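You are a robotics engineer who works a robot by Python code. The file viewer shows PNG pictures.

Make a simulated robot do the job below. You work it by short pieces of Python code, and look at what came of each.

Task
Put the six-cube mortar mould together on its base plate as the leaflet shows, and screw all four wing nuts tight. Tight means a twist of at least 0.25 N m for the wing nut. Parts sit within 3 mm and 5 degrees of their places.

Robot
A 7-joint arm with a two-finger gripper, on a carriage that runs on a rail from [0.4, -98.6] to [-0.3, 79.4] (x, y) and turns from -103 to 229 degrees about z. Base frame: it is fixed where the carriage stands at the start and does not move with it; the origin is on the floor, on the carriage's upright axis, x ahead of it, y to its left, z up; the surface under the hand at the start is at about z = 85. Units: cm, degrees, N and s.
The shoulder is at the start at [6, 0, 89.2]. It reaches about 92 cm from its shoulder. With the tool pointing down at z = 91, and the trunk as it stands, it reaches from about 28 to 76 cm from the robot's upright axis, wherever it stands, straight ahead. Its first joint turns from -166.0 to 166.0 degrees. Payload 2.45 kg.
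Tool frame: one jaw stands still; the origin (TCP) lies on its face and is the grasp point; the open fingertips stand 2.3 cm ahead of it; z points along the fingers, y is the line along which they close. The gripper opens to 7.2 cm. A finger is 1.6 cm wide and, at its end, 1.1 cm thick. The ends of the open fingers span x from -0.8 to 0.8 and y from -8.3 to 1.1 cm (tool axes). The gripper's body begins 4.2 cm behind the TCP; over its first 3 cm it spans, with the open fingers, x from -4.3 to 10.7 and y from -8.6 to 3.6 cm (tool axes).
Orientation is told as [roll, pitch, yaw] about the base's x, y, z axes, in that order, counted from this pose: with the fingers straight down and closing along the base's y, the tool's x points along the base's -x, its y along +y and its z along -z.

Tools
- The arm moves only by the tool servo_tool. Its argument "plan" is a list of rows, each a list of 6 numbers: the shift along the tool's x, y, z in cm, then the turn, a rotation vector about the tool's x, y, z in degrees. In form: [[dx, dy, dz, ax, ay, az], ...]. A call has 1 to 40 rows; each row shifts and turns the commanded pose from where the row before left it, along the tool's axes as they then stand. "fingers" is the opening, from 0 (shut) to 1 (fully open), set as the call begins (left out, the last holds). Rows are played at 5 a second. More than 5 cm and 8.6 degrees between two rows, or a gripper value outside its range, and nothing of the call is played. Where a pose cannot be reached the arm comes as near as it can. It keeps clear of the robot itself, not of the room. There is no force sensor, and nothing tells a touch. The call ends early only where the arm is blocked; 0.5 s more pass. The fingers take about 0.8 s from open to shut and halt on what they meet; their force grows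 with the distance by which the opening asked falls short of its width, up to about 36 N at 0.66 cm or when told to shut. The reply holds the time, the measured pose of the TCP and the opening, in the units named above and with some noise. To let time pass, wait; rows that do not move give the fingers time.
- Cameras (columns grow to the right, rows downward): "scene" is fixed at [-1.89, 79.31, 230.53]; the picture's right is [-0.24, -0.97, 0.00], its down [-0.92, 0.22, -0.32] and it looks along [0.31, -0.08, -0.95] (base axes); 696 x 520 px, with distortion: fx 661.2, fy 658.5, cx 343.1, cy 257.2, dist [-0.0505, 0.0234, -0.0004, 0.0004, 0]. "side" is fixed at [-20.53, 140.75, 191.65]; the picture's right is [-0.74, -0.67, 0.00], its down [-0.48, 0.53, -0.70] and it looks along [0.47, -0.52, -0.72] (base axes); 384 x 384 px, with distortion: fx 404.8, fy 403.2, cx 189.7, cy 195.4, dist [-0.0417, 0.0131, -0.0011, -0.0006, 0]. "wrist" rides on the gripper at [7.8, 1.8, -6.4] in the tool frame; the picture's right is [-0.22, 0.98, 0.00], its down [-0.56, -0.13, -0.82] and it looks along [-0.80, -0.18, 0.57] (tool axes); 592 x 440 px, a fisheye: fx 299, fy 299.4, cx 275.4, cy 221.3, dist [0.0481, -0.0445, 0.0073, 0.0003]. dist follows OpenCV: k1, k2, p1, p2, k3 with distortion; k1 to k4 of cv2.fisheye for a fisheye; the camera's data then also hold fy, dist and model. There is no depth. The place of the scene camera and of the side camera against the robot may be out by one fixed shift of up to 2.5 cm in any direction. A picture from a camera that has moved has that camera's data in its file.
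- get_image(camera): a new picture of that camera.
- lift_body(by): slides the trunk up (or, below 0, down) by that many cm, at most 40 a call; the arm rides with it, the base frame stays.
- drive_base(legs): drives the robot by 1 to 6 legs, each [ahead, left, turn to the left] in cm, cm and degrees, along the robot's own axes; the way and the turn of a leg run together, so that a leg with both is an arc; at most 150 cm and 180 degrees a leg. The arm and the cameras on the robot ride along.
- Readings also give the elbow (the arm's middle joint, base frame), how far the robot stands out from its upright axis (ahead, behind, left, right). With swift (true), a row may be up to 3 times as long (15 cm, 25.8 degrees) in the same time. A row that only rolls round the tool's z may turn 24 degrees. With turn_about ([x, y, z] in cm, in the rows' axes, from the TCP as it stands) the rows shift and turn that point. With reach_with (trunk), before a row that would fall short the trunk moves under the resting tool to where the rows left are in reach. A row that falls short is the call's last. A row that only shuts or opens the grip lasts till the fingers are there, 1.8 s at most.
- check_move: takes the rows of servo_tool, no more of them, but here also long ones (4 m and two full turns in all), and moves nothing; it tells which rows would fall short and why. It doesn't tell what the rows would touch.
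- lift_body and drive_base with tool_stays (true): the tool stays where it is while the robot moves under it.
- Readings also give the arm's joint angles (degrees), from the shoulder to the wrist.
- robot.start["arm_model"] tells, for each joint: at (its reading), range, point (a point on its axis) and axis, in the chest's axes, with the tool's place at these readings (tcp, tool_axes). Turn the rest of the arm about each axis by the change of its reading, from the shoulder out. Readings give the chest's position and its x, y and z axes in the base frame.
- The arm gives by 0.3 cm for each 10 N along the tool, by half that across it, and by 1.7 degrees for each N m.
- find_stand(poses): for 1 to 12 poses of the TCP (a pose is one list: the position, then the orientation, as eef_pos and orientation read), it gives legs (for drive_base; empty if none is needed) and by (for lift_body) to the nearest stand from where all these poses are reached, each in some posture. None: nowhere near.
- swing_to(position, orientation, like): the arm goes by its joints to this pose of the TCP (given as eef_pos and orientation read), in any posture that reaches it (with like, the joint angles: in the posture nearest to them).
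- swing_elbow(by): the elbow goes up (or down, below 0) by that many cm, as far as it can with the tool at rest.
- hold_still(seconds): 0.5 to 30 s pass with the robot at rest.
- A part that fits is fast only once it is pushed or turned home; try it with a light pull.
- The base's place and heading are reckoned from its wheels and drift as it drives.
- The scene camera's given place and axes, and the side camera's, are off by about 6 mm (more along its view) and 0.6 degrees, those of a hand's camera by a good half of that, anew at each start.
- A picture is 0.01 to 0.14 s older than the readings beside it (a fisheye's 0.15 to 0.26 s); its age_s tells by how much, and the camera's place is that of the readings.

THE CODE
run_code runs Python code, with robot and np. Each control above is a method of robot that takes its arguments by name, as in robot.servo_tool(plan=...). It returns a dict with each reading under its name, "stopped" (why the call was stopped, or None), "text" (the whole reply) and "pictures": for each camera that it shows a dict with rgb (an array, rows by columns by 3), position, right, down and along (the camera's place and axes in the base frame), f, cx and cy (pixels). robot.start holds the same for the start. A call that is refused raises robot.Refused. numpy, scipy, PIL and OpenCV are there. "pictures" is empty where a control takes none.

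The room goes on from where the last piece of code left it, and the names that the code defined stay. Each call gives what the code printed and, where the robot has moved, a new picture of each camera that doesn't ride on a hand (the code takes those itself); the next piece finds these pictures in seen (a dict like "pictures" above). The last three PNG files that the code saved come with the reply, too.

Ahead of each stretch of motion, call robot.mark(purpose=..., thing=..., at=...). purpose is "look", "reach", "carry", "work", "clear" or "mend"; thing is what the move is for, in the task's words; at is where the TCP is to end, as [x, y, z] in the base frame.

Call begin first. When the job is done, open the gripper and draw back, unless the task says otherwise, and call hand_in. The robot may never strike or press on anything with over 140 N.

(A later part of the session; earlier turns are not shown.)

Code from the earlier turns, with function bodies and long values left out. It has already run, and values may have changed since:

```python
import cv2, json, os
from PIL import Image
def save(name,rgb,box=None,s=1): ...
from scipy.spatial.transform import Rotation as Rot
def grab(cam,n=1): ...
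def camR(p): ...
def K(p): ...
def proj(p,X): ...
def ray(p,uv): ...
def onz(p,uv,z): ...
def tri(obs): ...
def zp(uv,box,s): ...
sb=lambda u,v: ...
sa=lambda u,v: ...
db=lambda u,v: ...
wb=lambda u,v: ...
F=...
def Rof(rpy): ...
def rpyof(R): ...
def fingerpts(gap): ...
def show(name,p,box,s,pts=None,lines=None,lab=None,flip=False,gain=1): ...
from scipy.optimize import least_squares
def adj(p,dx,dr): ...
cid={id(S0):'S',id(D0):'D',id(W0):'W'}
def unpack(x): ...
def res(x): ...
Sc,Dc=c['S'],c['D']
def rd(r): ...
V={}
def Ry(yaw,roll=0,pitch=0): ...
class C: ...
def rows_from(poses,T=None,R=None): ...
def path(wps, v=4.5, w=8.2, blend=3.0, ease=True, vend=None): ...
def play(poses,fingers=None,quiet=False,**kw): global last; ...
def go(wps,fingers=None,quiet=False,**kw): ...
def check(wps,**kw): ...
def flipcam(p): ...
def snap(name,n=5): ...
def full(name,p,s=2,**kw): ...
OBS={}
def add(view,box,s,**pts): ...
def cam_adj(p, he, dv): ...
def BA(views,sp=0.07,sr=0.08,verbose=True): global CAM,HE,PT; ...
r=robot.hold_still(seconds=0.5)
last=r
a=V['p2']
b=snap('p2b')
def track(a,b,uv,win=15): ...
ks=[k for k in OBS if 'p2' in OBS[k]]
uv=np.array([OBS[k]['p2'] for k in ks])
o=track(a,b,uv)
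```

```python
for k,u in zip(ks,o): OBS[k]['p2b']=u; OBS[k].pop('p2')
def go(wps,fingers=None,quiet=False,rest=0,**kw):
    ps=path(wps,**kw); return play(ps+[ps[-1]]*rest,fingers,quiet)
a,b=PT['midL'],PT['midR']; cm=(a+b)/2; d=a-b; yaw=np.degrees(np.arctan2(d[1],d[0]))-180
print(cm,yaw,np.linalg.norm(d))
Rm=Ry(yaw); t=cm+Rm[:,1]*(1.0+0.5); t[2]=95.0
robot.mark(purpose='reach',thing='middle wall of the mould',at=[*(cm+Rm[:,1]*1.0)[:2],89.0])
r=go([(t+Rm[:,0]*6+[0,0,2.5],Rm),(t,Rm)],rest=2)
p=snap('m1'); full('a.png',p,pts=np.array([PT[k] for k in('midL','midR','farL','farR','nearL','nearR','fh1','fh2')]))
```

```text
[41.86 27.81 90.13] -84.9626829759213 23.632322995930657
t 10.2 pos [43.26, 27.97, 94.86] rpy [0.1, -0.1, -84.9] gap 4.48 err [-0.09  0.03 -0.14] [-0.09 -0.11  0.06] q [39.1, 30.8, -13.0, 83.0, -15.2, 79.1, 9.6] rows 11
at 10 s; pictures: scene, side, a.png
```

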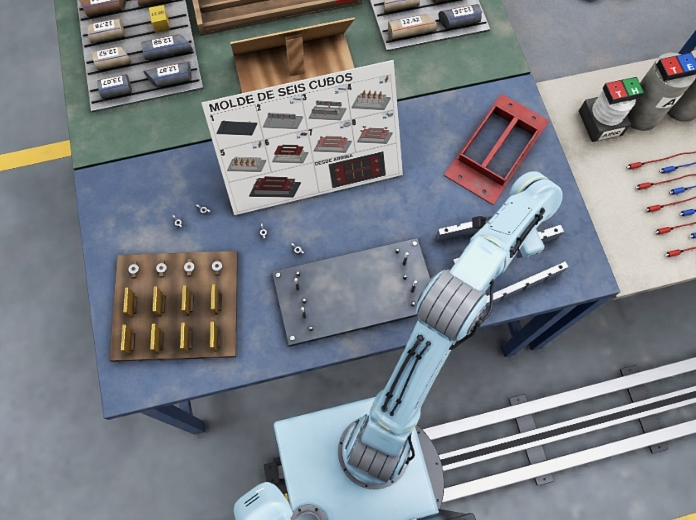

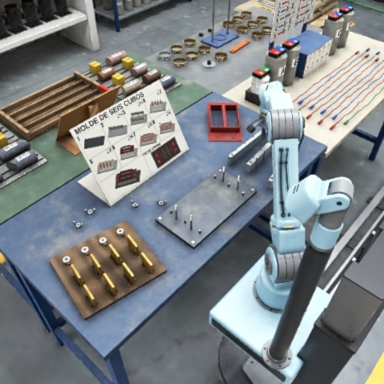

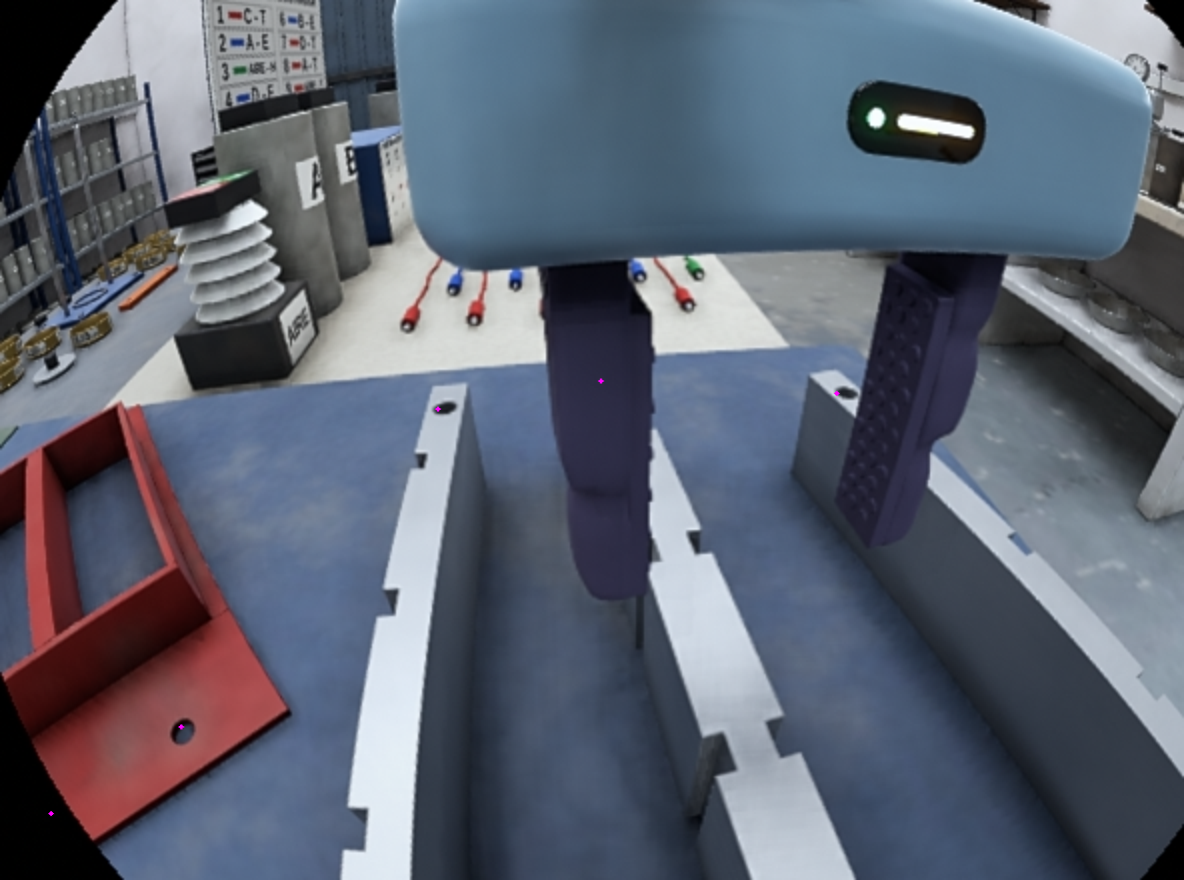

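```python
from scipy.ndimage import map_coordinates, gaussian_filter
# nominal camera in the tool frame (flipped picture axes)
CAMT=np.array([7.77,1.76,-6.47]); CAMR=np.array([[-0.2164,0.9763,0.0],[-0.5604,-0.1242,-0.8189],[-0.7995,-0.1772,0.5740]]); CAMR[:2]*=-1
u_,_,v_=np.linalg.svd(CAMR); CAMR=u_@v_
def camtool(p,T,R):
    q=dict(p); q['position']=T+R@CAMT; q['right'],q['down'],q['along']=CAMR@R.T; return q
TC=camtool(V['m1'],np.zeros(3),np.eye(3))
def gripmask(gap):
    m=np.zeros((440,592),np.uint8)
    cv2.fillPoly(m,[np.array([(193,0),(194,60),(200,112),(218,134),(245,139),(300,136),(420,129),(555,133),(570,122),(580,50),(570,30),(490,0)])],1)
    cv2.fillPoly(m,[np.array([(268,130),(272,200),(281,246),(282,275),(291,300),(305,303),(326,300),(329,240),(330,156),(318,130)])],1)
    P=np.array([[x,y,z] for x in(-.95,.95) for y,z in((-gap+.05,2.2),(-gap-1.1,2.2),(-gap+.05,-3),(-gap-1.6,-1),(-gap-1.7,-4.5),(-gap,-4.5))])
    cv2.fillConvexPoly(m,cv2.convexHull(np.round(proj(TC,P)).astype(np.int32)),1)
    yy,xx=np.mgrid[:440,:592]; m[np.hypot(xx-315.6,yy-217.7)>322]=1
    m[:2]=1;m[-2:]=1;m[:,:2]=1;m[:,-2:]=1
    return m
def Rz(a): a=np.radians(a); return np.array([[np.cos(a),-np.sin(a),0],[np.sin(a),np.cos(a),0],[0,0,1]])
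def seg(a,b,n,m=0.12):
    a=np.array(a,float);b=np.array(b,float); L=np.linalg.norm(b-a); t=np.linspace(m,1-m,n) if n>1 else np.array([.5])
    return np.c_[a+np.outer(t,b-a),np.tile((b-a)/L,(n,1))]
def circ(c,r,n,a0=0,a1=360):
    t=np.radians(np.linspace(a0,a1,n,endpoint=(a1-a0<360))); z=0*t
    return np.c_[np.array(c)+r*np.c_[np.cos(t),np.sin(t),z],-np.sin(t),np.cos(t),z]
def cyl(c,r,z0,z1,eye,n):
    d=np.array(c[:2])-eye[:2]; D=np.linalg.norm(d); d=d/D; nn=np.array([-d[1],d[0]]); s=r/max(D,r*1.01); o=[]
    for sg in(-1,1):
        q=np.array(c[:2])+r*(sg*np.sqrt(1-s*s)*nn-s*d); o.append(seg([*q,z0],[*q,z1],n,0.0))
    return np.vstack(o)
def xf(E,T,R): return np.c_[E[:,:3]@R.T+T,E[:,3:]@R.T]
def hits(P,eye,boxes,eps=0.03):
    h=np.zeros(len(P),bool)
    for T,R,lo,hi in boxes:
        a=(P-T)@R; d=(eye-T)@R-a; d[np.abs(d)<1e-9]=1e-9
        t1=(np.array(lo)+eps-a)/d; t2=(np.array(hi)-eps-a)/d
        tn=np.minimum(t1,t2).max(1); tf=np.maximum(t1,t2).min(1); h|=(tn<tf)&(tf>0)&(tn<1)
    return h
def search(p,E,rad,mask=None,thr=4.0,vis=None):
    uv=proj(p,E[:,:3]); tg=proj(p,E[:,:3]+0.02*E[:,3:])-uv; tg/=np.linalg.norm(tg,axis=1)[:,None]+1e-12; nr=np.c_[-tg[:,1],tg[:,0]]
    if '_g' not in p: p['_g']=[gaussian_filter(p['rgb'][...,c].astype(float),0.5) for c in range(3)]
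    s=np.arange(-rad-1,rad+1.01,0.25); l=np.array([-1,-.5,0,.5,1])
    Q=uv[:,None,None]+s[None,:,None,None]*nr[:,None,None]+l[None,None,:,None]*tg[:,None,None]
    I=np.stack([map_coordinates(g,[Q[...,1],Q[...,0]],order=1,mode='nearest').mean(2) for g in p['_g']],-1)
    G=np.sqrt(((I[:,4:]-I[:,:-4])**2).mean(-1)); G=gaussian_filter(G,(0,1.0)); ss=s[2:-2]
    Wt=G*np.exp(-0.5*(ss/(rad*0.9))**2); loc=np.zeros_like(G,bool); loc[:,1:-1]=(G[:,1:-1]>=G[:,:-2])&(G[:,1:-1]>G[:,2:])
    Wt[~loc]=0; k=np.clip(Wt.argmax(1),1,len(ss)-2); i=np.arange(len(k)); a,b,c=G[i,k-1],G[i,k],G[i,k+1]
    off=ss[k]+0.25*np.clip(0.5*(a-c)/np.minimum(a-2*b+c,-1e-9),-1,1); ok=(b>thr)&(Wt.max(1)>0); m=uv+off[:,None]*nr
    H,W=p['rgb'].shape[:2]; ok&=(m[:,0]>2)&(m[:,0]<W-3)&(m[:,1]>2)&(m[:,1]<H-3)&(((E[:,:3]-p['position'])@p['along'])>0)
    if mask is not None:
        for q in(m,uv): ok&=mask[np.clip(q[:,1].round().astype(int),0,H-1),np.clip(q[:,0].round().astype(int),0,W-1)]==0
    if vis is not None: ok&=vis
    return m,nr,ok,np.minimum(b/20,1)
def fit(par,free,model,rads=(4,2.5,1.5,1.5),extra=None,sig=0.35,quiet=False):
    # par: dict of values; free: dict name->prior sd; model(par)-> list of (cam,E,boxes,mask)
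    names=list(free); sz=[np.size(par[k]) for k in names]; x0=np.concatenate([np.ravel(par[k]) for k in names]).astype(float); sd=np.concatenate([np.broadcast_to(free[k],(n,)) for k,n in zip(names,sz)])
    def un(x):
        d=dict(par); i=0
        for k,n in zip(names,sz): d[k]=x[i] if np.ndim(par[k])==0 else x[i:i+n]; i+=n
        return d
    x=x0.copy()
    for rad in rads:
        M=[search(c,E,rad,mk,vis=~hits(E[:,:3],c['position'],bx)) for c,E,bx,mk in model(un(x))]
        def res(x,split=False):
            d=un(x); r=[]
            for (c,E,_,_),(m,nr,ok,w) in zip(model(d),M):
                e=((proj(c,E[ok,:3])-m[ok])*nr[ok]).sum(1) if ok.any() else np.zeros(0)
                if split: r.append(e); continue
                cs=max(0.35,rad/4); r.append(np.sqrt(w[ok])*np.sign(e)*cs*np.sqrt(np.log1p((e/cs)**2))/sig)
            if split: return r
            r.append((x-x0)/sd)
            if extra: r.append(extra(d))
            return np.concatenate(r)
        s=least_squares(res,x,x_scale=sd,max_nfev=12); x=s.x
    d=un(x); d['_M']=M; e=np.sqrt(np.diag(np.linalg.inv(s.jac.T@s.jac))); d['_sd']={k:v for k,v in un(e).items() if k in names}
    d['_fit']=[(len(r),round(float(np.median(np.abs(r))),2) if len(r) else None) for r in res(x,True)]
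    if not quiet:
        print(d['_fit'])
        for k in names: print(' ',k,np.round(d[k],3).tolist(),'+-',np.round(d['_sd'][k],3).tolist())
    return d
def overlay(name,d,model,i,box=(0,0,592,440),s=2,gain=1):
    c,E,bx,mk=model(d)[i]; m,nr,ok,w=d['_M'][i] if '_M' in d else (None,None,None,None)
    im=np.array(Image.fromarray(c['rgb']).crop(box).resize(((box[2]-box[0])*s,(box[3]-box[1])*s),Image.BICUBIC))
    if gain!=1: im=(255*(im/255.)**(1/gain)).astype(np.uint8)
    f=lambda uv:tuple(np.round(((np.clip(uv,-2000,2000)-box[:2]+0.5)*s-0.5)*16).astype(int).tolist())
    uv=proj(c,E[:,:3]); tg=proj(c,E[:,:3]+0.02*E[:,3:])-uv; tg/=np.linalg.norm(tg,axis=1)[:,None]+1e-12; vis=~hits(E[:,:3],c['position'],bx)
    for j in range(len(uv)):
        if vis[j]: cv2.line(im,f(uv[j]-tg[j]),f(uv[j]+tg[j]),(0,255,0) if ok is None or ok[j] else (255,0,0),1,cv2.LINE_AA,4)
    Image.fromarray(im).save(name)
def barE(d,kind):
    # local: y along, z=0 top, origin between the holes; side bars have grooves on +x
    t=d['tm'] if kind=='m' else d['ts']; o=0 if kind=='m' else d['so']; L=d['Lb']/2; gw=d['gw']/2; gd=d['gd']; h=d['hb']
    g=np.array([-1.5,-.5,.5,1.5])*d['gp']; E=[]
    for sg in(-1,1):
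        x=o+sg*t/2
        if kind=='m' or sg>0:
            ys=np.r_[-L,np.c_[g-gw,g+gw].ravel(),L]
            for i in range(5): E.append(seg([x,ys[2*i],0],[x,ys[2*i+1],0],5))
            for y in g: E+=[seg([x,y-gw,0],[x-sg*gd,y-gw,0],1),seg([x,y+gw,0],[x-sg*gd,y+gw,0],1),seg([x-sg*gd,y-gw,0],[x-sg*gd,y+gw,0],1)]
        else: E.append(seg([x,-L,0],[x,L,0],25,0.02))
        E+=[seg([o-t/2,sg*L,0],[o+t/2,sg*L,0],4,0.2),circ([0,sg*d['Lp']/2,0],d['rh'],8)]
        for y in(-L,L): E.append(seg([x,y,-0.3],[x,y,-h+1],4))
    return np.vstack(E),([o-t/2+(gd if kind=='m' else 0),-L,-h],[o+t/2-gd,L,0]),([o-t/2,-L,-h],[o+t/2,L,-0.2])
def plateE(d,eye):
    E=[]
    for sy in(-1,1):
        for x in(-d['px'],0,d['px']):
            c=np.array([x,sy*d['Lp']/2,0]); E.append(cyl(c,d['rp'],0.25,1.0,eye,3))
            a=np.degrees(np.arctan2(eye[1]-c[1],eye[0]-c[0])); E.append(circ(c,d['rp'],3,a-45,a+45))
        for sx in(-1,1):
            c=np.array([sx*d['sx'],sy*d['sy'],0]); E.append(cyl(c,d['rs'],0.5,4.6,eye,7))
            a=np.degrees(np.arctan2(eye[1]-c[1],eye[0]-c[0])); E.append(circ(c,d['rs'],3,a-45,a+45))
        E+=[seg([-d['pw'],sy*d['pl'],0],[d['pw'],sy*d['pl'],0],14,0.03),seg([sy*d['pw'],-d['pl'],0],[sy*d['pw'],d['pl'],0],24,0.02)]
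    return np.vstack(E)
def poseof(v): return np.array(v[:3],float),Rz(v[3])
def bp(a,b,flip=False):
    a,b=PT[a],PT[b]; d=a-b; return np.r_[(a+b)/2,np.degrees(np.arctan2(d[1],d[0]))-90+(180 if flip else 0)]
add('m1',(0,0),2,farR=(445,408),nearR=(846,393),fh2=(182,732),fc2=(288,711))
BA(['d1','p1','p2b','m1'],verbose=False)
G=dict(tm=2.0,ts=1.5,so=0.0,Lb=26.0,gw=0.7,gd=0.35,hb=5.0,gp=5.6,Lp=23.5,rh=0.42,px=6.55,rp=0.38,sx=3.39,sy=12.55,rs=0.38,pw=8.7,pl=17.35,
  mid=bp('midL','midR'),far=bp('farL','farR'),near=bp('nearL','nearR',True),plate=np.array([40.78,64.33,86.64,0.33]))
def sceneE(d,c,bars=('mid','far','near'),plate=True):
    E=[];bx=[]
    for b in bars:
        e,b1,b2=barE(d,'m' if b=='mid' else 's'); T,R=poseof(d[b]); E.append(xf(e,T,R)); bx+=[(T,R,*b1),(T,R,*b2)]
    if plate:
        T,R=poseof(d['plate']); E.append(xf(plateE(d,(c['position']-T)@R),T,R))
    return np.vstack(E),bx
vs=['m1','p2b','p1']
def model(d): return [(CAM[v],*sceneE(d,CAM[v]),gripmask(V[v]['gap'])) for v in vs]
overlay('a.png',G,model,0,(100,150,592,440),3); overlay('b.png',G,model,1,(200,130,492,440),3)
```

```text
cost 79.3132430310341 HE [-0.1  -0.01  0.05  0.22 -0.11  0.16] sd [0.12 0.21 0.17 0.08 0.15 0.12]
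d1 [ 0.   -0.06 -0.09 -0.    0.05 -0.1 ] rms 0.16
p1 [ 0.04  0.26  0.2   0.07 -0.03  1.05] rms 0.16
p2b [-0.09 -0.09 -0.02 -0.06  0.03 -0.09] rms 0.19
m1 [ 0.03  0.01 -0.04  0.02  0.01  0.01] rms 0.13
S [ 0.22 -0.51 -0.1   0.15 -0.03 -0.  ] rms 0.19
D [ 0.27 -0.38  0.31  0.08  0.04  0.03] rms 0.3
w0 [-0.03  0.03  0.02 -0.   -0.05 -0.15] rms 0.14
at 10 s; pictures: a.png, b.png
```

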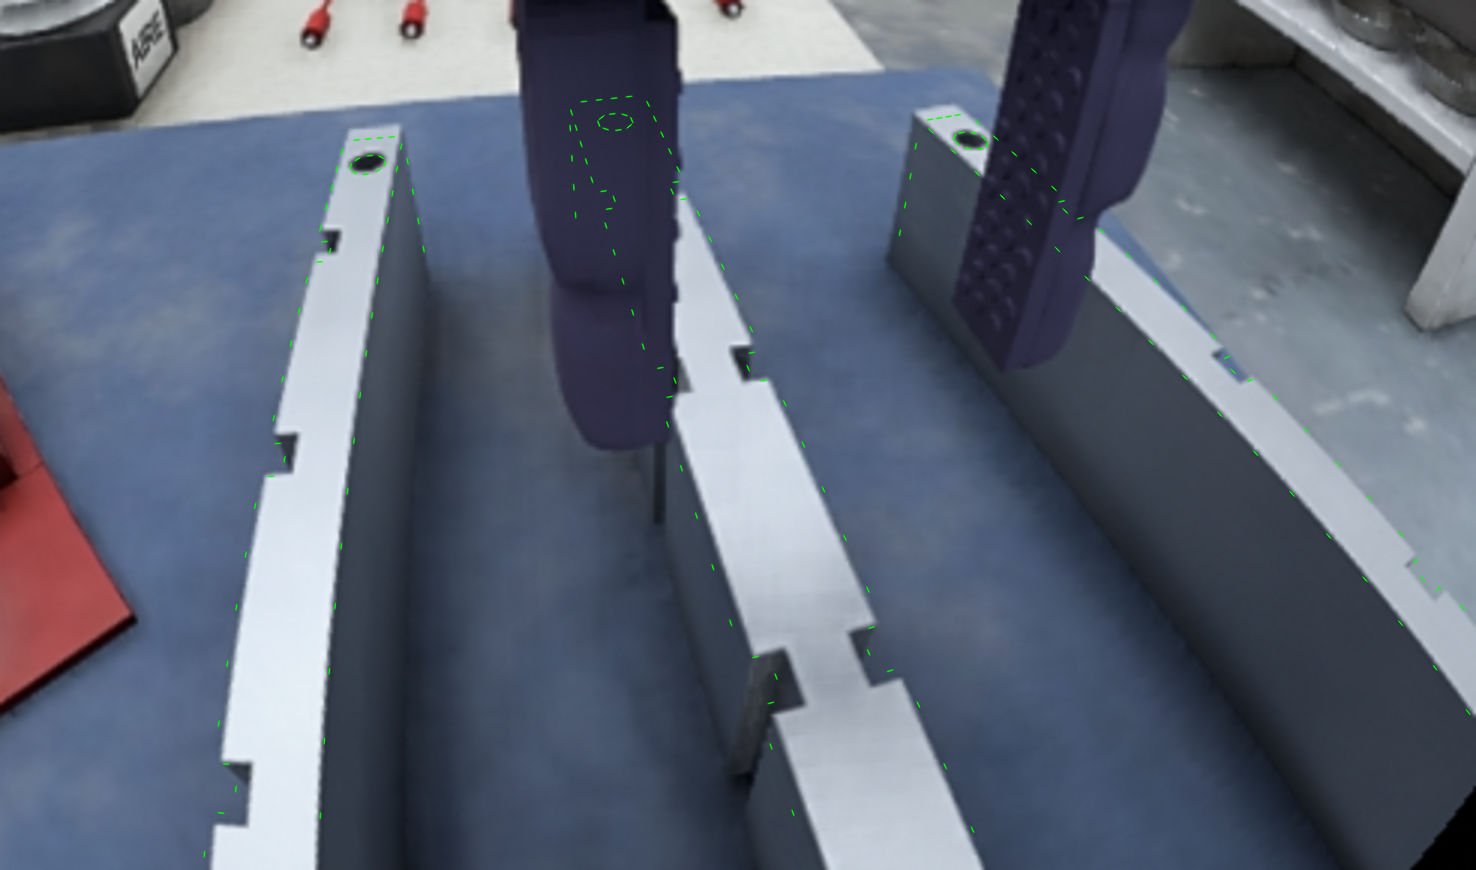

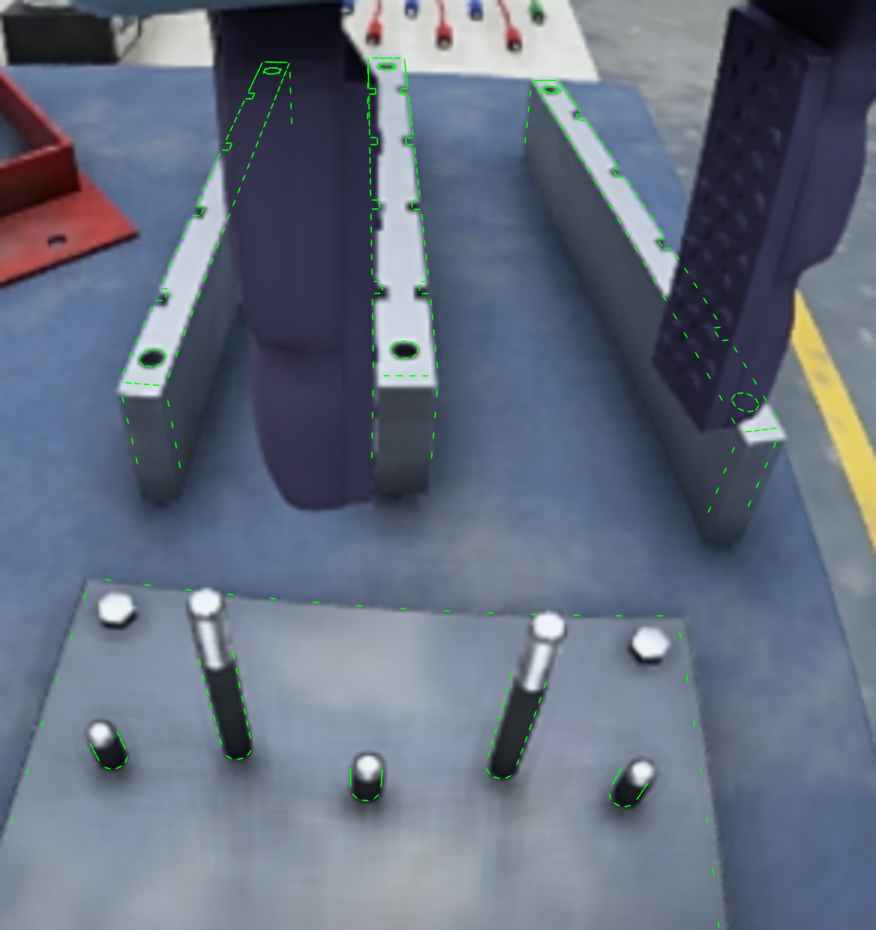

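```python
import time
def wcam(v,d):
    q=cam_adj(V[v],d['he'],d['v_'+v]); k=d['in']; q['f']=q['f']*(1+k[0]/100); q['fy']=q['fy']*(1+k[0]/100); q['cx']+=k[1]; q['cy']+=k[2]; return q
def prep(p):
    p['_g']=[gaussian_filter(p['rgb'][...,c].astype(float),0.5) for c in range(3)]
    if 'gap' in p: p['mask']=gripmask(p['gap'])
for v in V: prep(V[v])
Sc=dict(CAM['S']); prep(Sc); Dc=dict(CAM['D']); prep(Dc)
def dvof(v):
    b=cam_adj(V[v],HE,np.zeros(6)); return np.r_[CAM[v]['position']-b['position'],Rot.from_matrix(camR(CAM[v]).T@camR(b)).as_rotvec(degrees=True)]
vs=['w0','d1','p1','p2b','m1']
G.update(he=HE.copy(),v_S=np.zeros(6),Lb=26.7,tm=1.85,ts=1.42,gw=0.8,gd=0.4,bx=7.57,by=16.25,bz=0.23,sz=6.86,rp=0.4,rs=0.39); G['in']=np.zeros(3)
for v in vs: G['v_'+v]=dvof(v)
def cams(d): 
    c={v:wcam(v,d) for v in vs}; c['S']=adj(Sc,d['v_S'][:3],d['v_S'][3:]); return c
def model(d): return [(c,*sceneE(d,c),c.get('mask')) for c in cams(d).values()]
def platepts(d):
    T,R=poseof(d['plate']); o={}
    for nx,sx in(('F',1),('N',-1)):
        for ny,sy in(('L',1),('R',-1)):
            o['bolt'+nx+ny]=T+R@[sx*d['bx'],sy*d['by'],d['bz']]; o['stud'+nx+ny]=T+R@[sx*d['sx'],sy*d['sy'],d['sz']]
    return o
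def mkextra(cams):
  def extra(d):
    c=cams(d); r=[d['he']/np.array([.25]*3+[.3]*3)]
    for v in vs:
        if v!='p1': r.append(d['v_'+v]/(np.array([.5,.5,.07,.08,.08,.5]) if v=='w0' else np.array([.07]*3+[.08]*3)))
    P=platepts(d)
    for v in c:
        ks=[k for k in P if v in OBS.get(k,{})]
        if ks: r.append(((proj(c[v],[P[k] for k in ks])-[OBS[k][v] for k in ks])/0.35).ravel())
    r.append(np.array([d['mid'][2]-d['far'][2],d['mid'][2]-d['near'][2]])/0.005)
    return np.concatenate(r)
  return extra
free={k:0.3 for k in 'tm ts so Lb gw gd gp Lp rh px rp sx sy rs pw pl bx by bz sz'.split()}
free.update({k:1. for k in('mid','far','near','plate','he','v_S')}); free.update({'v_'+v:1. for v in vs}); free['in']=np.array([0.3,1,1])
t0=time.time(); G1=fit(G,free,model,rads=(3,2,1.5),extra=mkextra(cams)); print(time.time()-t0)
overlay('a.png',G1,model,4,(100,150,592,440),3); overlay('b.png',G1,model,0,(0,300,400,440),3)
```

```text
[(245, 0.1), (260, 0.11), (313, 0.13), (252, 0.13), (122, 0.15), (501, 0.11)]
  tm 1.784 +- 0.008
  ts 1.393 +- 0.006
  so -0.004 +- 0.01
  Lb 26.95 +- 0.067
  gw 0.873 +- 0.01
  gd 0.445 +- 0.006
  gp 5.787 +- 0.015
  Lp 23.567 +- 0.058
  rh 0.393 +- 0.005
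  px 6.583 +- 0.018
  rp 0.392 +- 0.005
  sx 3.388 +- 0.009
  sy 12.571 +- 0.031
  rs 0.364 +- 0.003
  pw 8.828 +- 0.023
  pl 17.367 +- 0.043
  bx 7.558 +- 0.025
  by 16.242 +- 0.043
  bz 0.339 +- 0.03
  sz 6.926 +- 0.026
  mid [41.693, 27.947, 90.326, 4.804] +- [0.124, 0.123, 0.223, 0.158]
  far [48.731, 29.084, 90.325, 0.142] +- [0.132, 0.134, 0.223, 0.16]
  near [31.904, 29.879, 90.326, 189.968] +- [0.11, 0.107, 0.223, 0.16]
  plate [40.797, 64.367, 86.74, 0.125] +- [0.096, 0.101, 0.225, 0.157]
  he [-0.127, -0.077, 0.139, 0.141, 0.115, 0.259] +- [0.1, 0.185, 0.151, 0.097, 0.155, 0.102]
  v_S [-0.234, 0.387, 0.136, -0.096, -0.123, -0.215] +- [0.35, 0.287, 0.38, 0.103, 0.135, 0.158]
  v_w0 [-0.158, 0.072, 0.016, 0.004, -0.043, -0.123] +- [0.192, 0.176, 0.05, 0.068, 0.069, 0.074]
  v_d1 [0.01, 0.024, -0.053, 0.012, -0.012, -0.02] +- [0.067, 0.067, 0.051, 0.06, 0.065, 0.057]
  v_p1 [-0.012, 0.388, 0.238, -0.029, -0.201, 1.161] +- [0.068, 0.058, 0.048, 0.064, 0.08, 0.054]
  v_p2b [-0.069, -0.069, 0.03, -0.062, -0.03, 0.01] +- [0.054, 0.052, 0.041, 0.055, 0.055, 0.05]
  v_m1 [0.064, 0.041, 0.005, 0.112, 0.028, -0.007] +- [0.06, 0.058, 0.047, 0.058, 0.057, 0.054]
  in [-0.05, -0.225, 0.142] +- [0.099, 0.569, 0.51]
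82.75245809555054
at 10 s; pictures: a.png, b.png
```

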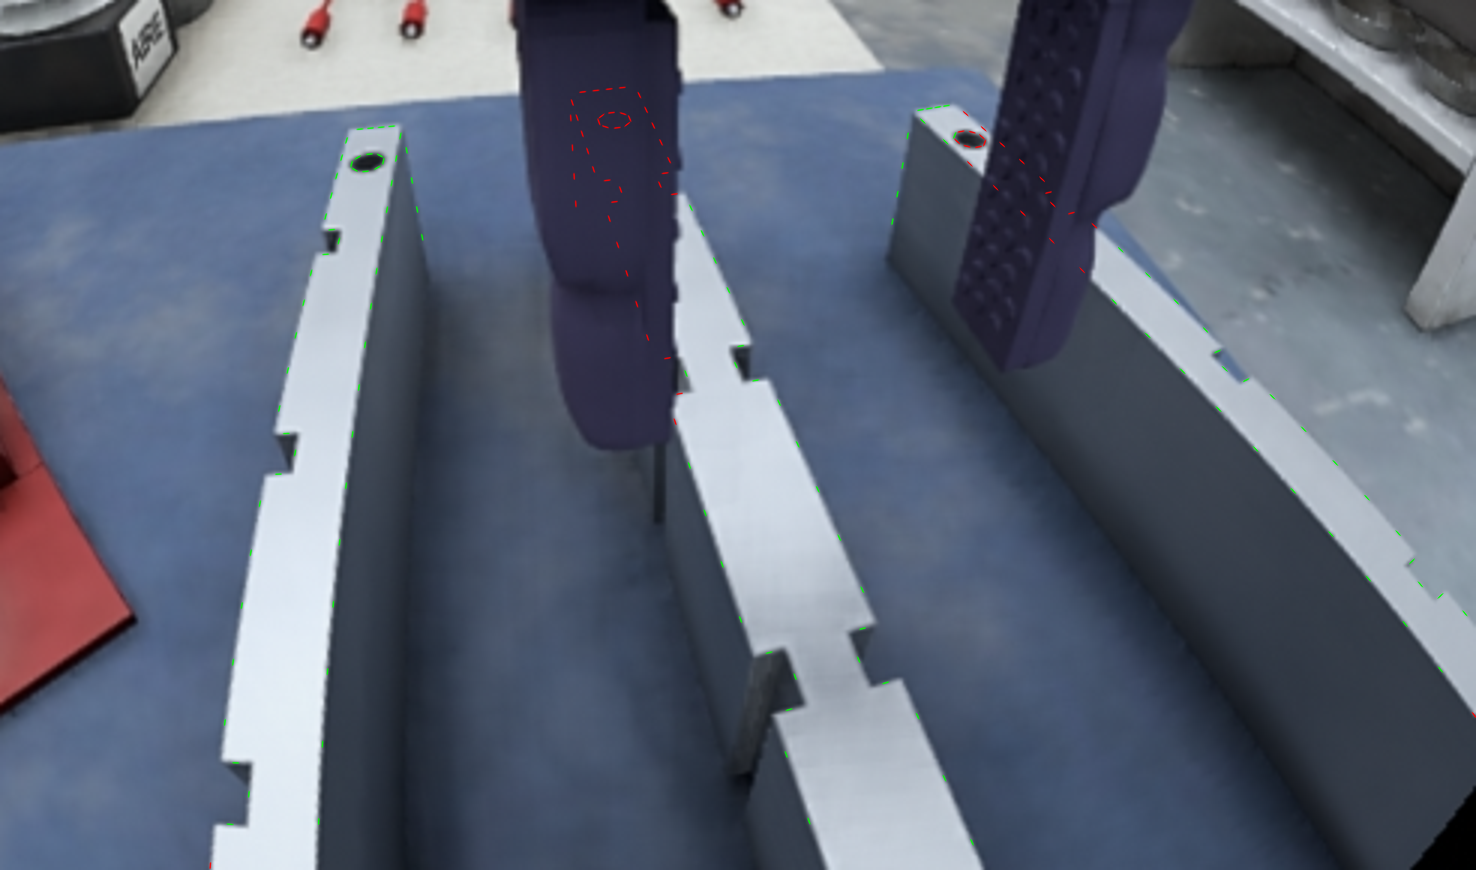

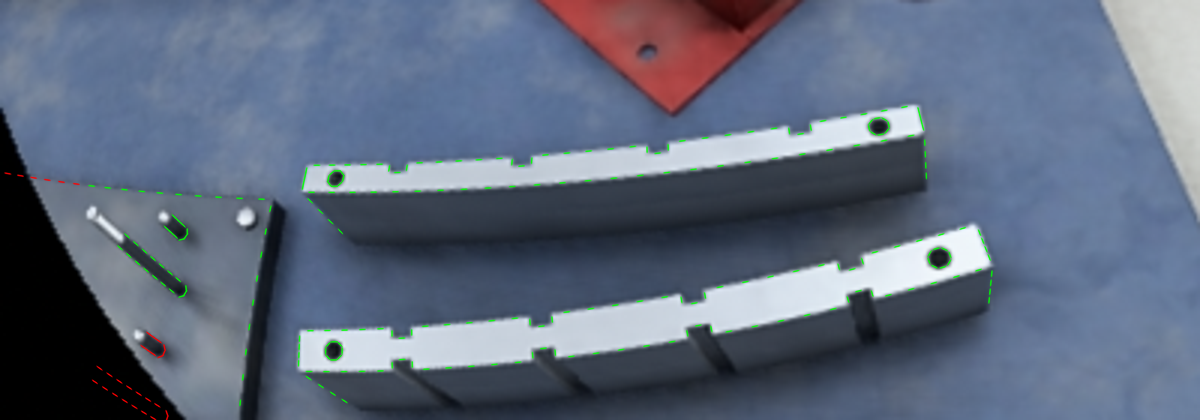

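```python
G=dict(G1); G.pop('_M')
G.update(tm=1.8,ts=1.4,so=0.,Lb=27.0,gp=5.8,Lp=23.6,px=6.6,gw=0.88,gd=0.45,rp=0.395,sx=3.395,sy=12.59,pw=8.84,pl=17.39,bx=7.57,by=16.27)
HEv=G['he'].copy(); INv=G['in'].copy()
def intr(q,k=None):
    k=INv if k is None else k; q=dict(q); q['f']=299*(1+k[0]/100); q['fy']=299.4*(1+k[0]/100); q['cx']=315.6+k[1]; q['cy']=217.7+k[2]; return q
def toolcam(): return intr(cam_adj(TC,HEv,np.zeros(6)))
def tcp_of(c):
    t=toolcam(); R=camR(c).T@camR(t); return c['position']-R@t['position'],R
def cam_at(p,T,R):
    t=toolcam(); q=intr(p); q['position']=T+R@t['position']; q['right'],q['down'],q['along']=camR(t)@R.T; return q
def rv(R): return Rot.from_matrix(R).as_rotvec(degrees=True)
def RV(v): return Rot.from_rotvec(v,degrees=True).as_matrix()
for v in('d1','p2b','m1'):
    T,R=tcp_of(wcam(v,G)); print(v,'vs cmd',T-V[v]['cT'],rv(R@V[v]['cR'].T),'vs read',T-V[v]['T'],rv(R@V[v]['R'].T))
def snap(name,n=4):
    p=flipcam(grab('wrist',n)); p['T']=np.array(last['eef_pos']); p['R']=Rof(last['orientation']); p['cT']=C.T.copy(); p['cR']=C.R.copy(); p['gap']=last['finger_gap']; p['q']=last['joint angles']; prep(p); V[name]=p; return p
Ta,Ra=tcp_of(wcam('m1',G)); dT=V['m1']['cT']-Ta; dR=V['m1']['cR']@Ra.T
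Rg=Ry(G['mid'][3]-90); Tg=G['mid'][:3]+Rg[:,1]*(0.9+0.08)+[0,0,-1.1]
print(Tg,dT,rv(dR))
r=go([(Tg+dT+Rg[:,1]*0.3+[0,0,2.2],dR@Rg),(Tg+dT,dR@Rg)],fingers=0.45,v=1.8,blend=0.8,vend=0.6,rest=1)
p=snap('m2'); full('a.png',p)
```

```text
d1 vs cmd [-0.06 -0.16  0.01] [ 0.03 -0.03 -0.  ] vs read [-0.06 -0.16  0.01] [ 0.03 -0.03 -0.  ]
p2b vs cmd [ 0.02 -0.23 -0.12] [-0.07 -0.03  0.17] vs read [ 0.16 -0.14 -0.02] [-0.07 -0.03 -0.03]
m1 vs cmd [-0.08  0.08 -0.07] [-0.06 -0.1  -0.02] vs read [0.01 0.05 0.07] [ 0.03  0.01 -0.08]
[42.67 28.03 89.23] [ 0.08 -0.08  0.07] [0.06 0.1  0.02]
t 11.4 pos [42.7, 28.05, 89.12] rpy [0.1, -0.1, -84.9] gap 3.19 err [-0.05  0.1  -0.17] [-0.15 -0.2   0.28] q [40.7, 33.0, -10.6, 89.4, -11.9, 68.2, 13.2] rows 5
at 11 s; pictures: scene, side, a.png
```

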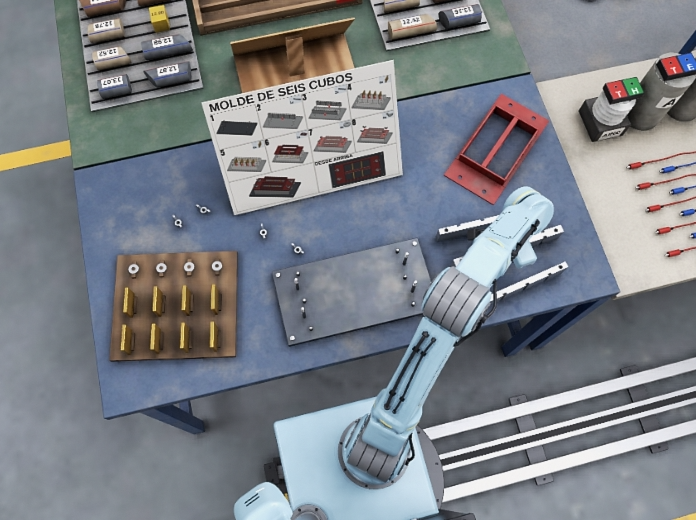

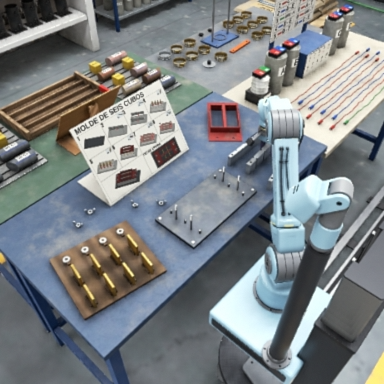

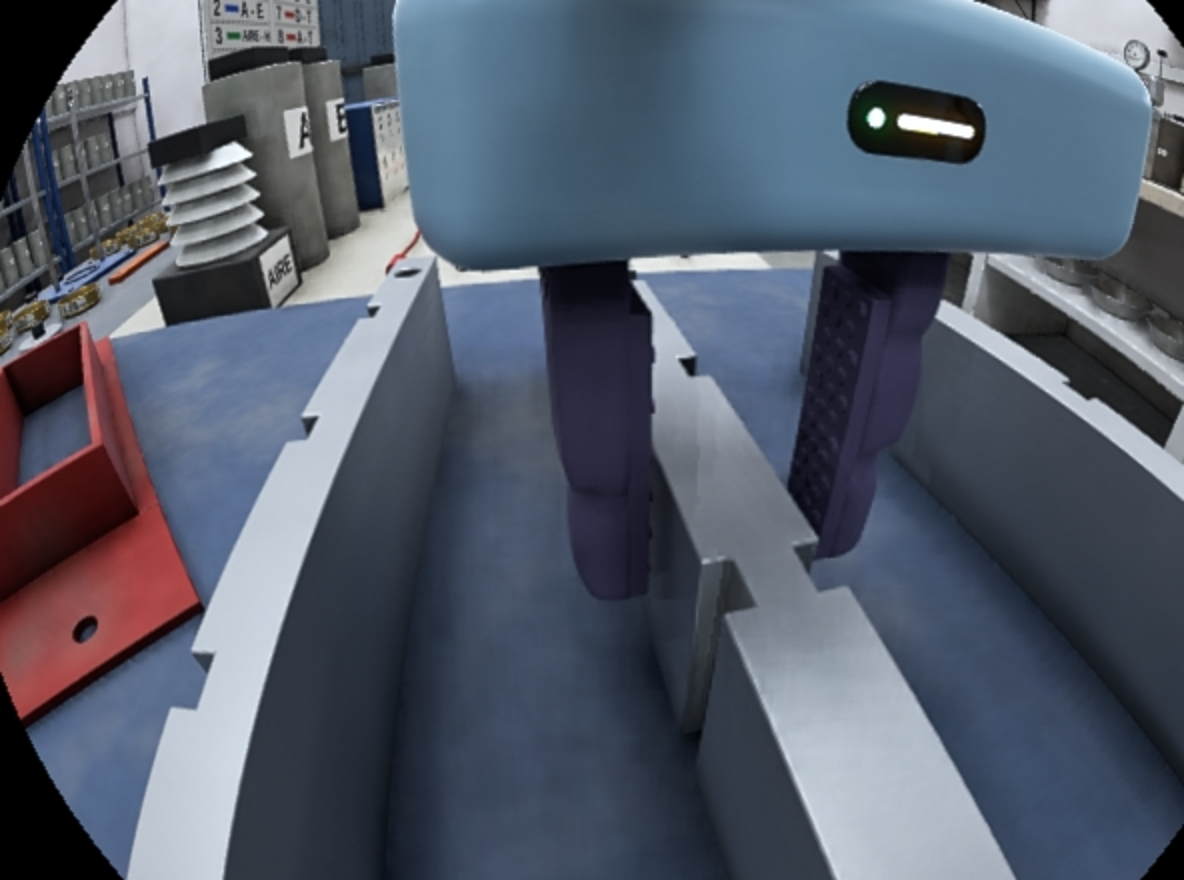

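```python
def grip(f,n=1,quiet=False): return play([(C.T,C.R)]*n,fingers=f,quiet=quiet)
r=grip(0,2)
p=snap('m3')
def cam0(p): return cam_at(p,p['T'],p['R'])
def dcam(c,dv):
    return adj(c,dv[:3],dv[3:])
def mkmodel(p,bars,plate=True):
    c0=cam0(p)
    def model(d):
        c=dcam(c0,d['dv']); return [(c,*sceneE(d,c,bars,plate),p['mask'])]
    return model
for nme in('m2','m3'):
    mo=mkmodel(V[nme],('mid','far','near'),False)
    d=fit(dict(G,dv=np.zeros(6)),dict(dv=np.array([.15]*3+[.2]*3),mid=np.array([.2,.1,.02,.5])),mo,rads=(6,4,2,1.5))
    Ta,Ra=tcp_of(mo(d)[0][0]); print(Ta,rpyof(Ra),'bar in tool',(d['mid'][:3]-Ta)@Ra)
overlay('a.png',d,mo,0,(50,110,592,440),2)
```

```text
t 12.3 pos [42.69, 28.02, 89.21] rpy [0.0, -0.1, -85.0] gap 1.75 err [-0.06  0.07 -0.08] [-0.16 -0.1   0.18] q [40.7, 33.0, -10.7, 89.4, -11.9, 68.2, 13.2] rows 2
[(29, 0.18)]
  dv [0.125, -0.032, 0.048, -0.123, -0.15, -0.109] +- [0.056, 0.033, 0.041, 0.124, 0.131, 0.148]
  mid [41.947, 28.142, 90.306, 5.93] +- [0.034, 0.056, 0.019, 0.178]
[42.83 28.01 89.18] [  0.24  -0.24 -85.01] bar in tool [ 0.21 -0.86 -1.13]
[(101, 0.16)]
  dv [-0.074, 0.055, 0.061, 0.064, -0.223, 0.058] +- [0.019, 0.011, 0.013, 0.05, 0.049, 0.046]
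  mid [41.684, 27.935, 90.312, 4.923] +- [0.016, 0.019, 0.015, 0.088]
[42.65 28.08 89.26] [  0.23  -0.06 -84.94] bar in tool [-0.06 -0.97 -1.06]
at 12 s; pictures: scene, side, a.png
```

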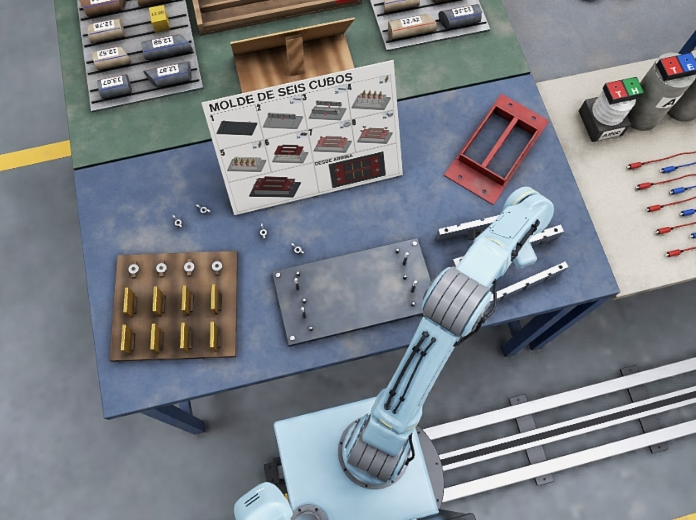

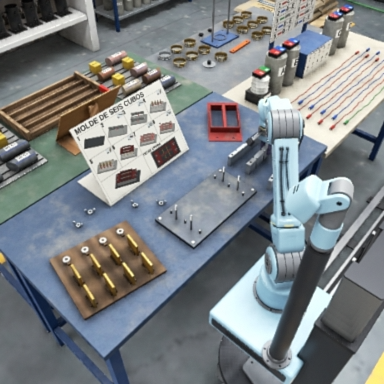

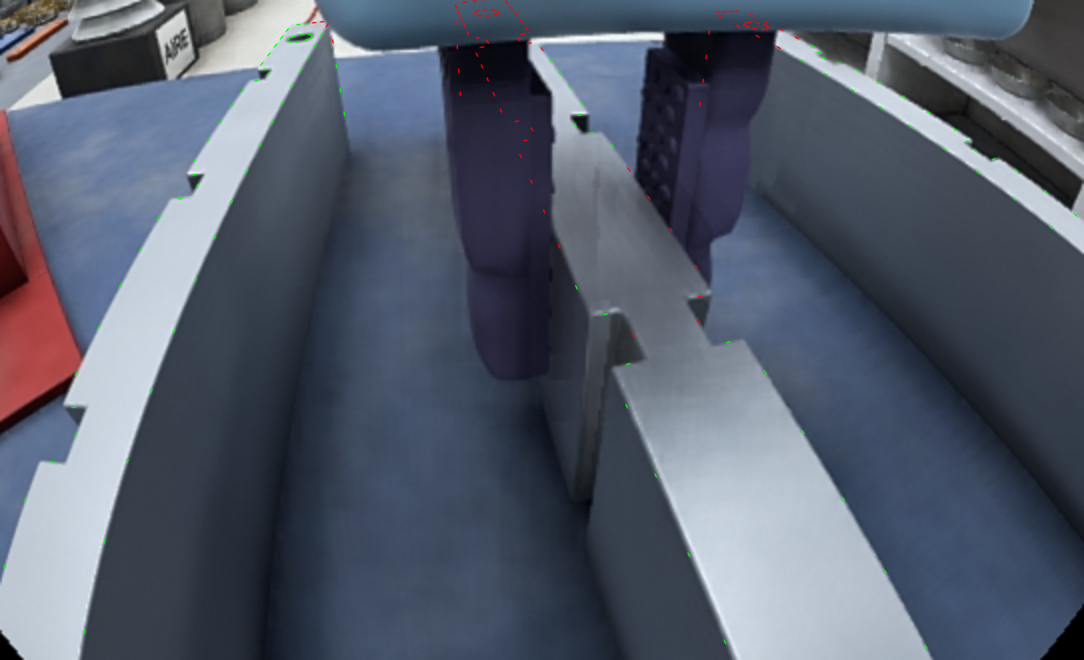

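```python
Tb,Rb=poseof(d['mid']); H=dict(T=(Tb-Ta)@Ra,R=Ra.T@Rb)   # part in the tool frame
print(H['T'],rv(H['R']@Ry(-90)))
Tp,Rp=poseof(G['plate'])
def tool_for(Tw,Rw,H):
    R=Rw@H['R'].T; return Tw-R@H['T'],R
dT=np.array([0.05,0.05,0.1]); 
Th,Rh=tool_for(Tp+[0,0,5+2.5],Rp,H); Tf,_=tool_for(Tp+[0,0,5],Rp,H)
robot.mark(purpose='carry',thing='middle wall of the mould',at=Tf.tolist())
r=go([(C.T+[0,0,4.5],C.R),(np.array([Th[0]+0.05,35,95.2]),Rh),(np.array([Th[0]+0.05,58,95.2]),Rh),(Th+dT,Rh)],v=3.6,blend=2.0,vend=0.8,rest=2)
p=snap('m4')
def heldmodel(p,partE,bars=(),plate=True,more=None):
    c0=cam0(p); tc=dict(p); t=toolcam(); tc.update({k:t[k] for k in('position','right','down','along','f','fy','cx','cy')})
    def model(d):
        c=dcam(c0,d['dv']); T,R=tcp_of(c); Th=H['T']+d['dh'][:3]; Rh=RV(d['dh'][3:])@H['R']
        e,*bx=partE(d); E,B=sceneE(d,c,bars,plate)
        if more: e2,b2=more(d,c); E=np.vstack([E,e2]); B=B+b2
        return [(c,E,B+[(T+R@Th,R@Rh,np.array(lo)-.08,np.array(hi)+.08) for lo,hi in bx],p['mask']),(tc,xf(e,Th,Rh),[(Th,Rh,*b) for b in bx],p['mask'])]
    return model
def barE2(kind):
    def f(d):
        e,b1,b2=barE(d,kind); t=d['tm'] if kind=='m' else d['ts']; ex=[]
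        for sg in(-1,1):
            x=sg*t/2; ex.append(seg([x,-2.4,0],[x,2.4,0],10,0.05)); 
            for s2 in(-1,1): ex.append(seg([x,s2*3.4,0],[x,s2*8.2,0],14,0.03))
            if kind=='m' or sg>0:
                for y in(-2.9,2.9):
                    for s2 in(-1,1): ex+=[seg([x,y+s2*.44,0],[x-sg*.45,y+s2*.44,0],2,0.3)]
                    ex.append(seg([x-sg*.45,y-.44,0],[x-sg*.45,y+.44,0],3,0.25))
        return np.vstack([e]+ex),b1,([-t/2,-13.5,-5],[t/2,13.5,-0.2])
    return f
def report(d,mo):
    Ta,Ra=tcp_of(mo(d)[0][0]); Hn=dict(T=H['T']+d['dh'][:3],R=RV(d['dh'][3:])@H['R']); Tw=Ta+Ra@Hn['T']; Rw=Ra@Hn['R']
    print('tcp',Ta,rpyof(Ra),'part rel plate',np.round((Tw-Tp)@Rp,3),rv(Rp.T@Rw)); return Ta,Ra,Hn
mo=heldmodel(p,barE2('m'))
d=fit(dict(G,dv=np.zeros(6),dh=np.zeros(6)),dict(dv=np.array([.15]*3+[.2]*3),dh=np.array([.05,.03,.05,.3,.5,.2])),mo,rads=(5,4,3,2,1.5))
Ta,Ra,Hn=report(d,mo)
overlay('a.png',d,mo,0,(50,110,592,440),2); overlay('b.png',d,mo,1,(280,130,560,440),3)
```

```text
[-0.06 -0.97 -1.06] [0.23 0.06 0.13]
t 15.6 pos [41.66, 64.44, 93.24] rpy [0.5, -0.1, -89.8] gap 1.75 err [-0.16 -0.04 -0.05] [-0.04 -0.27 -0.06] q [4.5, 6.7, -2.2, 122.7, -15.4, 58.7, 67.5] rows 15
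[(57, 0.16), (69, 0.1)]
  dv [0.127, -0.064, 0.028, -0.224, 0.062, 0.034] +- [0.044, 0.05, 0.022, 0.1, 0.117, 0.066]
  dh [-0.05, -0.027, 0.037, -0.23, -0.424, -0.304] +- [0.015, 0.007, 0.013, 0.26, 0.074, 0.051]
tcp [41.78 64.35 93.3 ] [  0.44  -0.32 -89.77] part rel plate [-0.02 -0.13  7.57] [-0.69 -0.44  0.28]
at 16 s; pictures: scene, side, a.png, b.png
```

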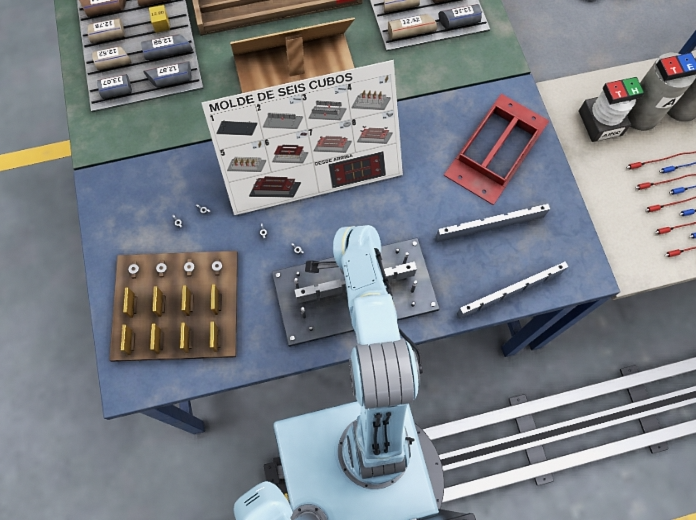

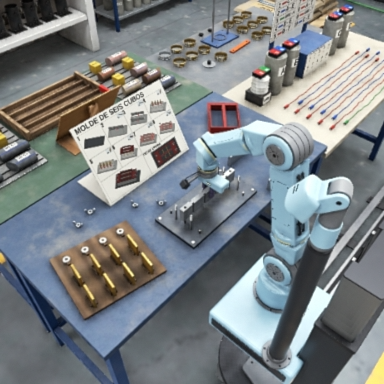

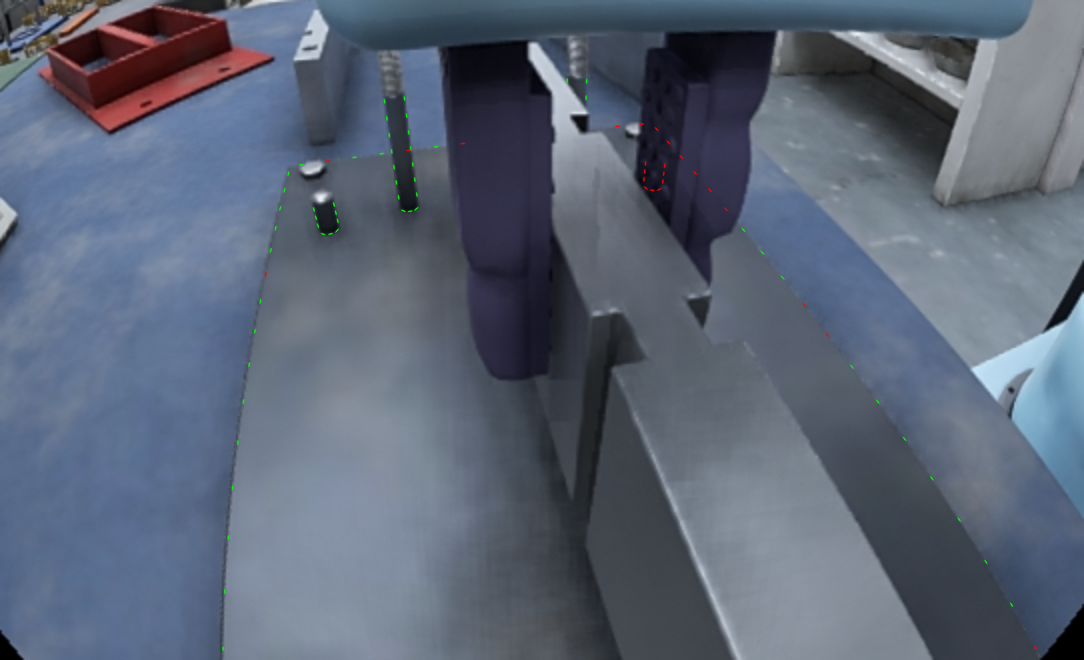

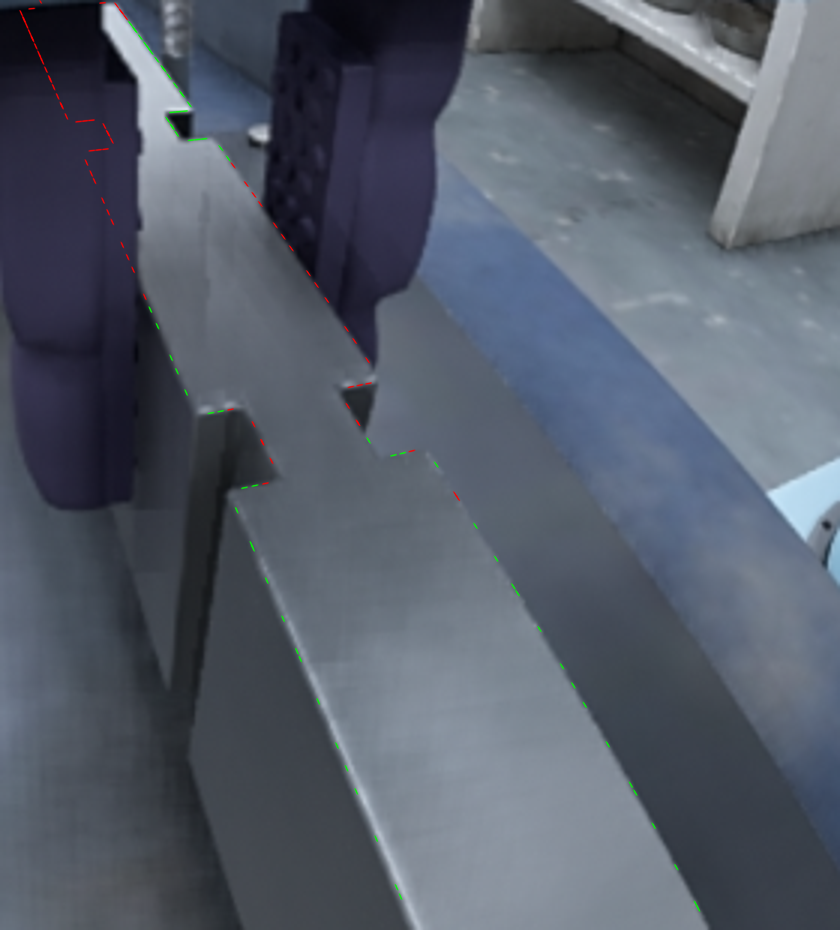

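```python
Sc=dict(cams(G)['S'])
def fixed(cam,n=4):
    q=dict(Sc if cam=='scene' else Dc); q['rgb']=grab(cam,n)['rgb']; prep(q); return q
def pose6(v): return np.array(v[:3],float),RV([v[3],v[4],0])@Rz(v[5])
Sn=fixed('scene')
def m2(d):
    T,R=pose6(d['b']); e,b1,b2=barE(d,'m'); e=e[(np.abs(e[:,1]+0.5)>7.5)&(e[:,2]>-.1)]
    return [(Sn,xf(e,T,R),[],None)]
Tw=Ta+Ra@H['T']; Rw=Ra@H['R']; print(Tw-Tp,rv(Rw))
d2=fit(dict(G,b=np.r_[Tw,rv(Rw)]),dict(b=np.array([.2,.2,.03,.2,.1,.5])),m2,rads=(1.5,1.2,1))
print(d2['b'][:3]-Tp,d2['b'][5]-G['plate'][3])
overlay('a.png',d2,m2,0,(270,235,445,330),7)
```

```text
[ 0.01 -0.08  7.61] [-0.27 -0.21  0.1 ]
[(58, 0.13)]
  b [40.926, 64.31, 94.344, -0.172, -0.209, -0.05] +- [0.017, 0.02, 0.03, 0.194, 0.1, 0.094]
[ 0.13 -0.06  7.6 ] -0.17454209808639043
at 16 s; pictures: a.png
```

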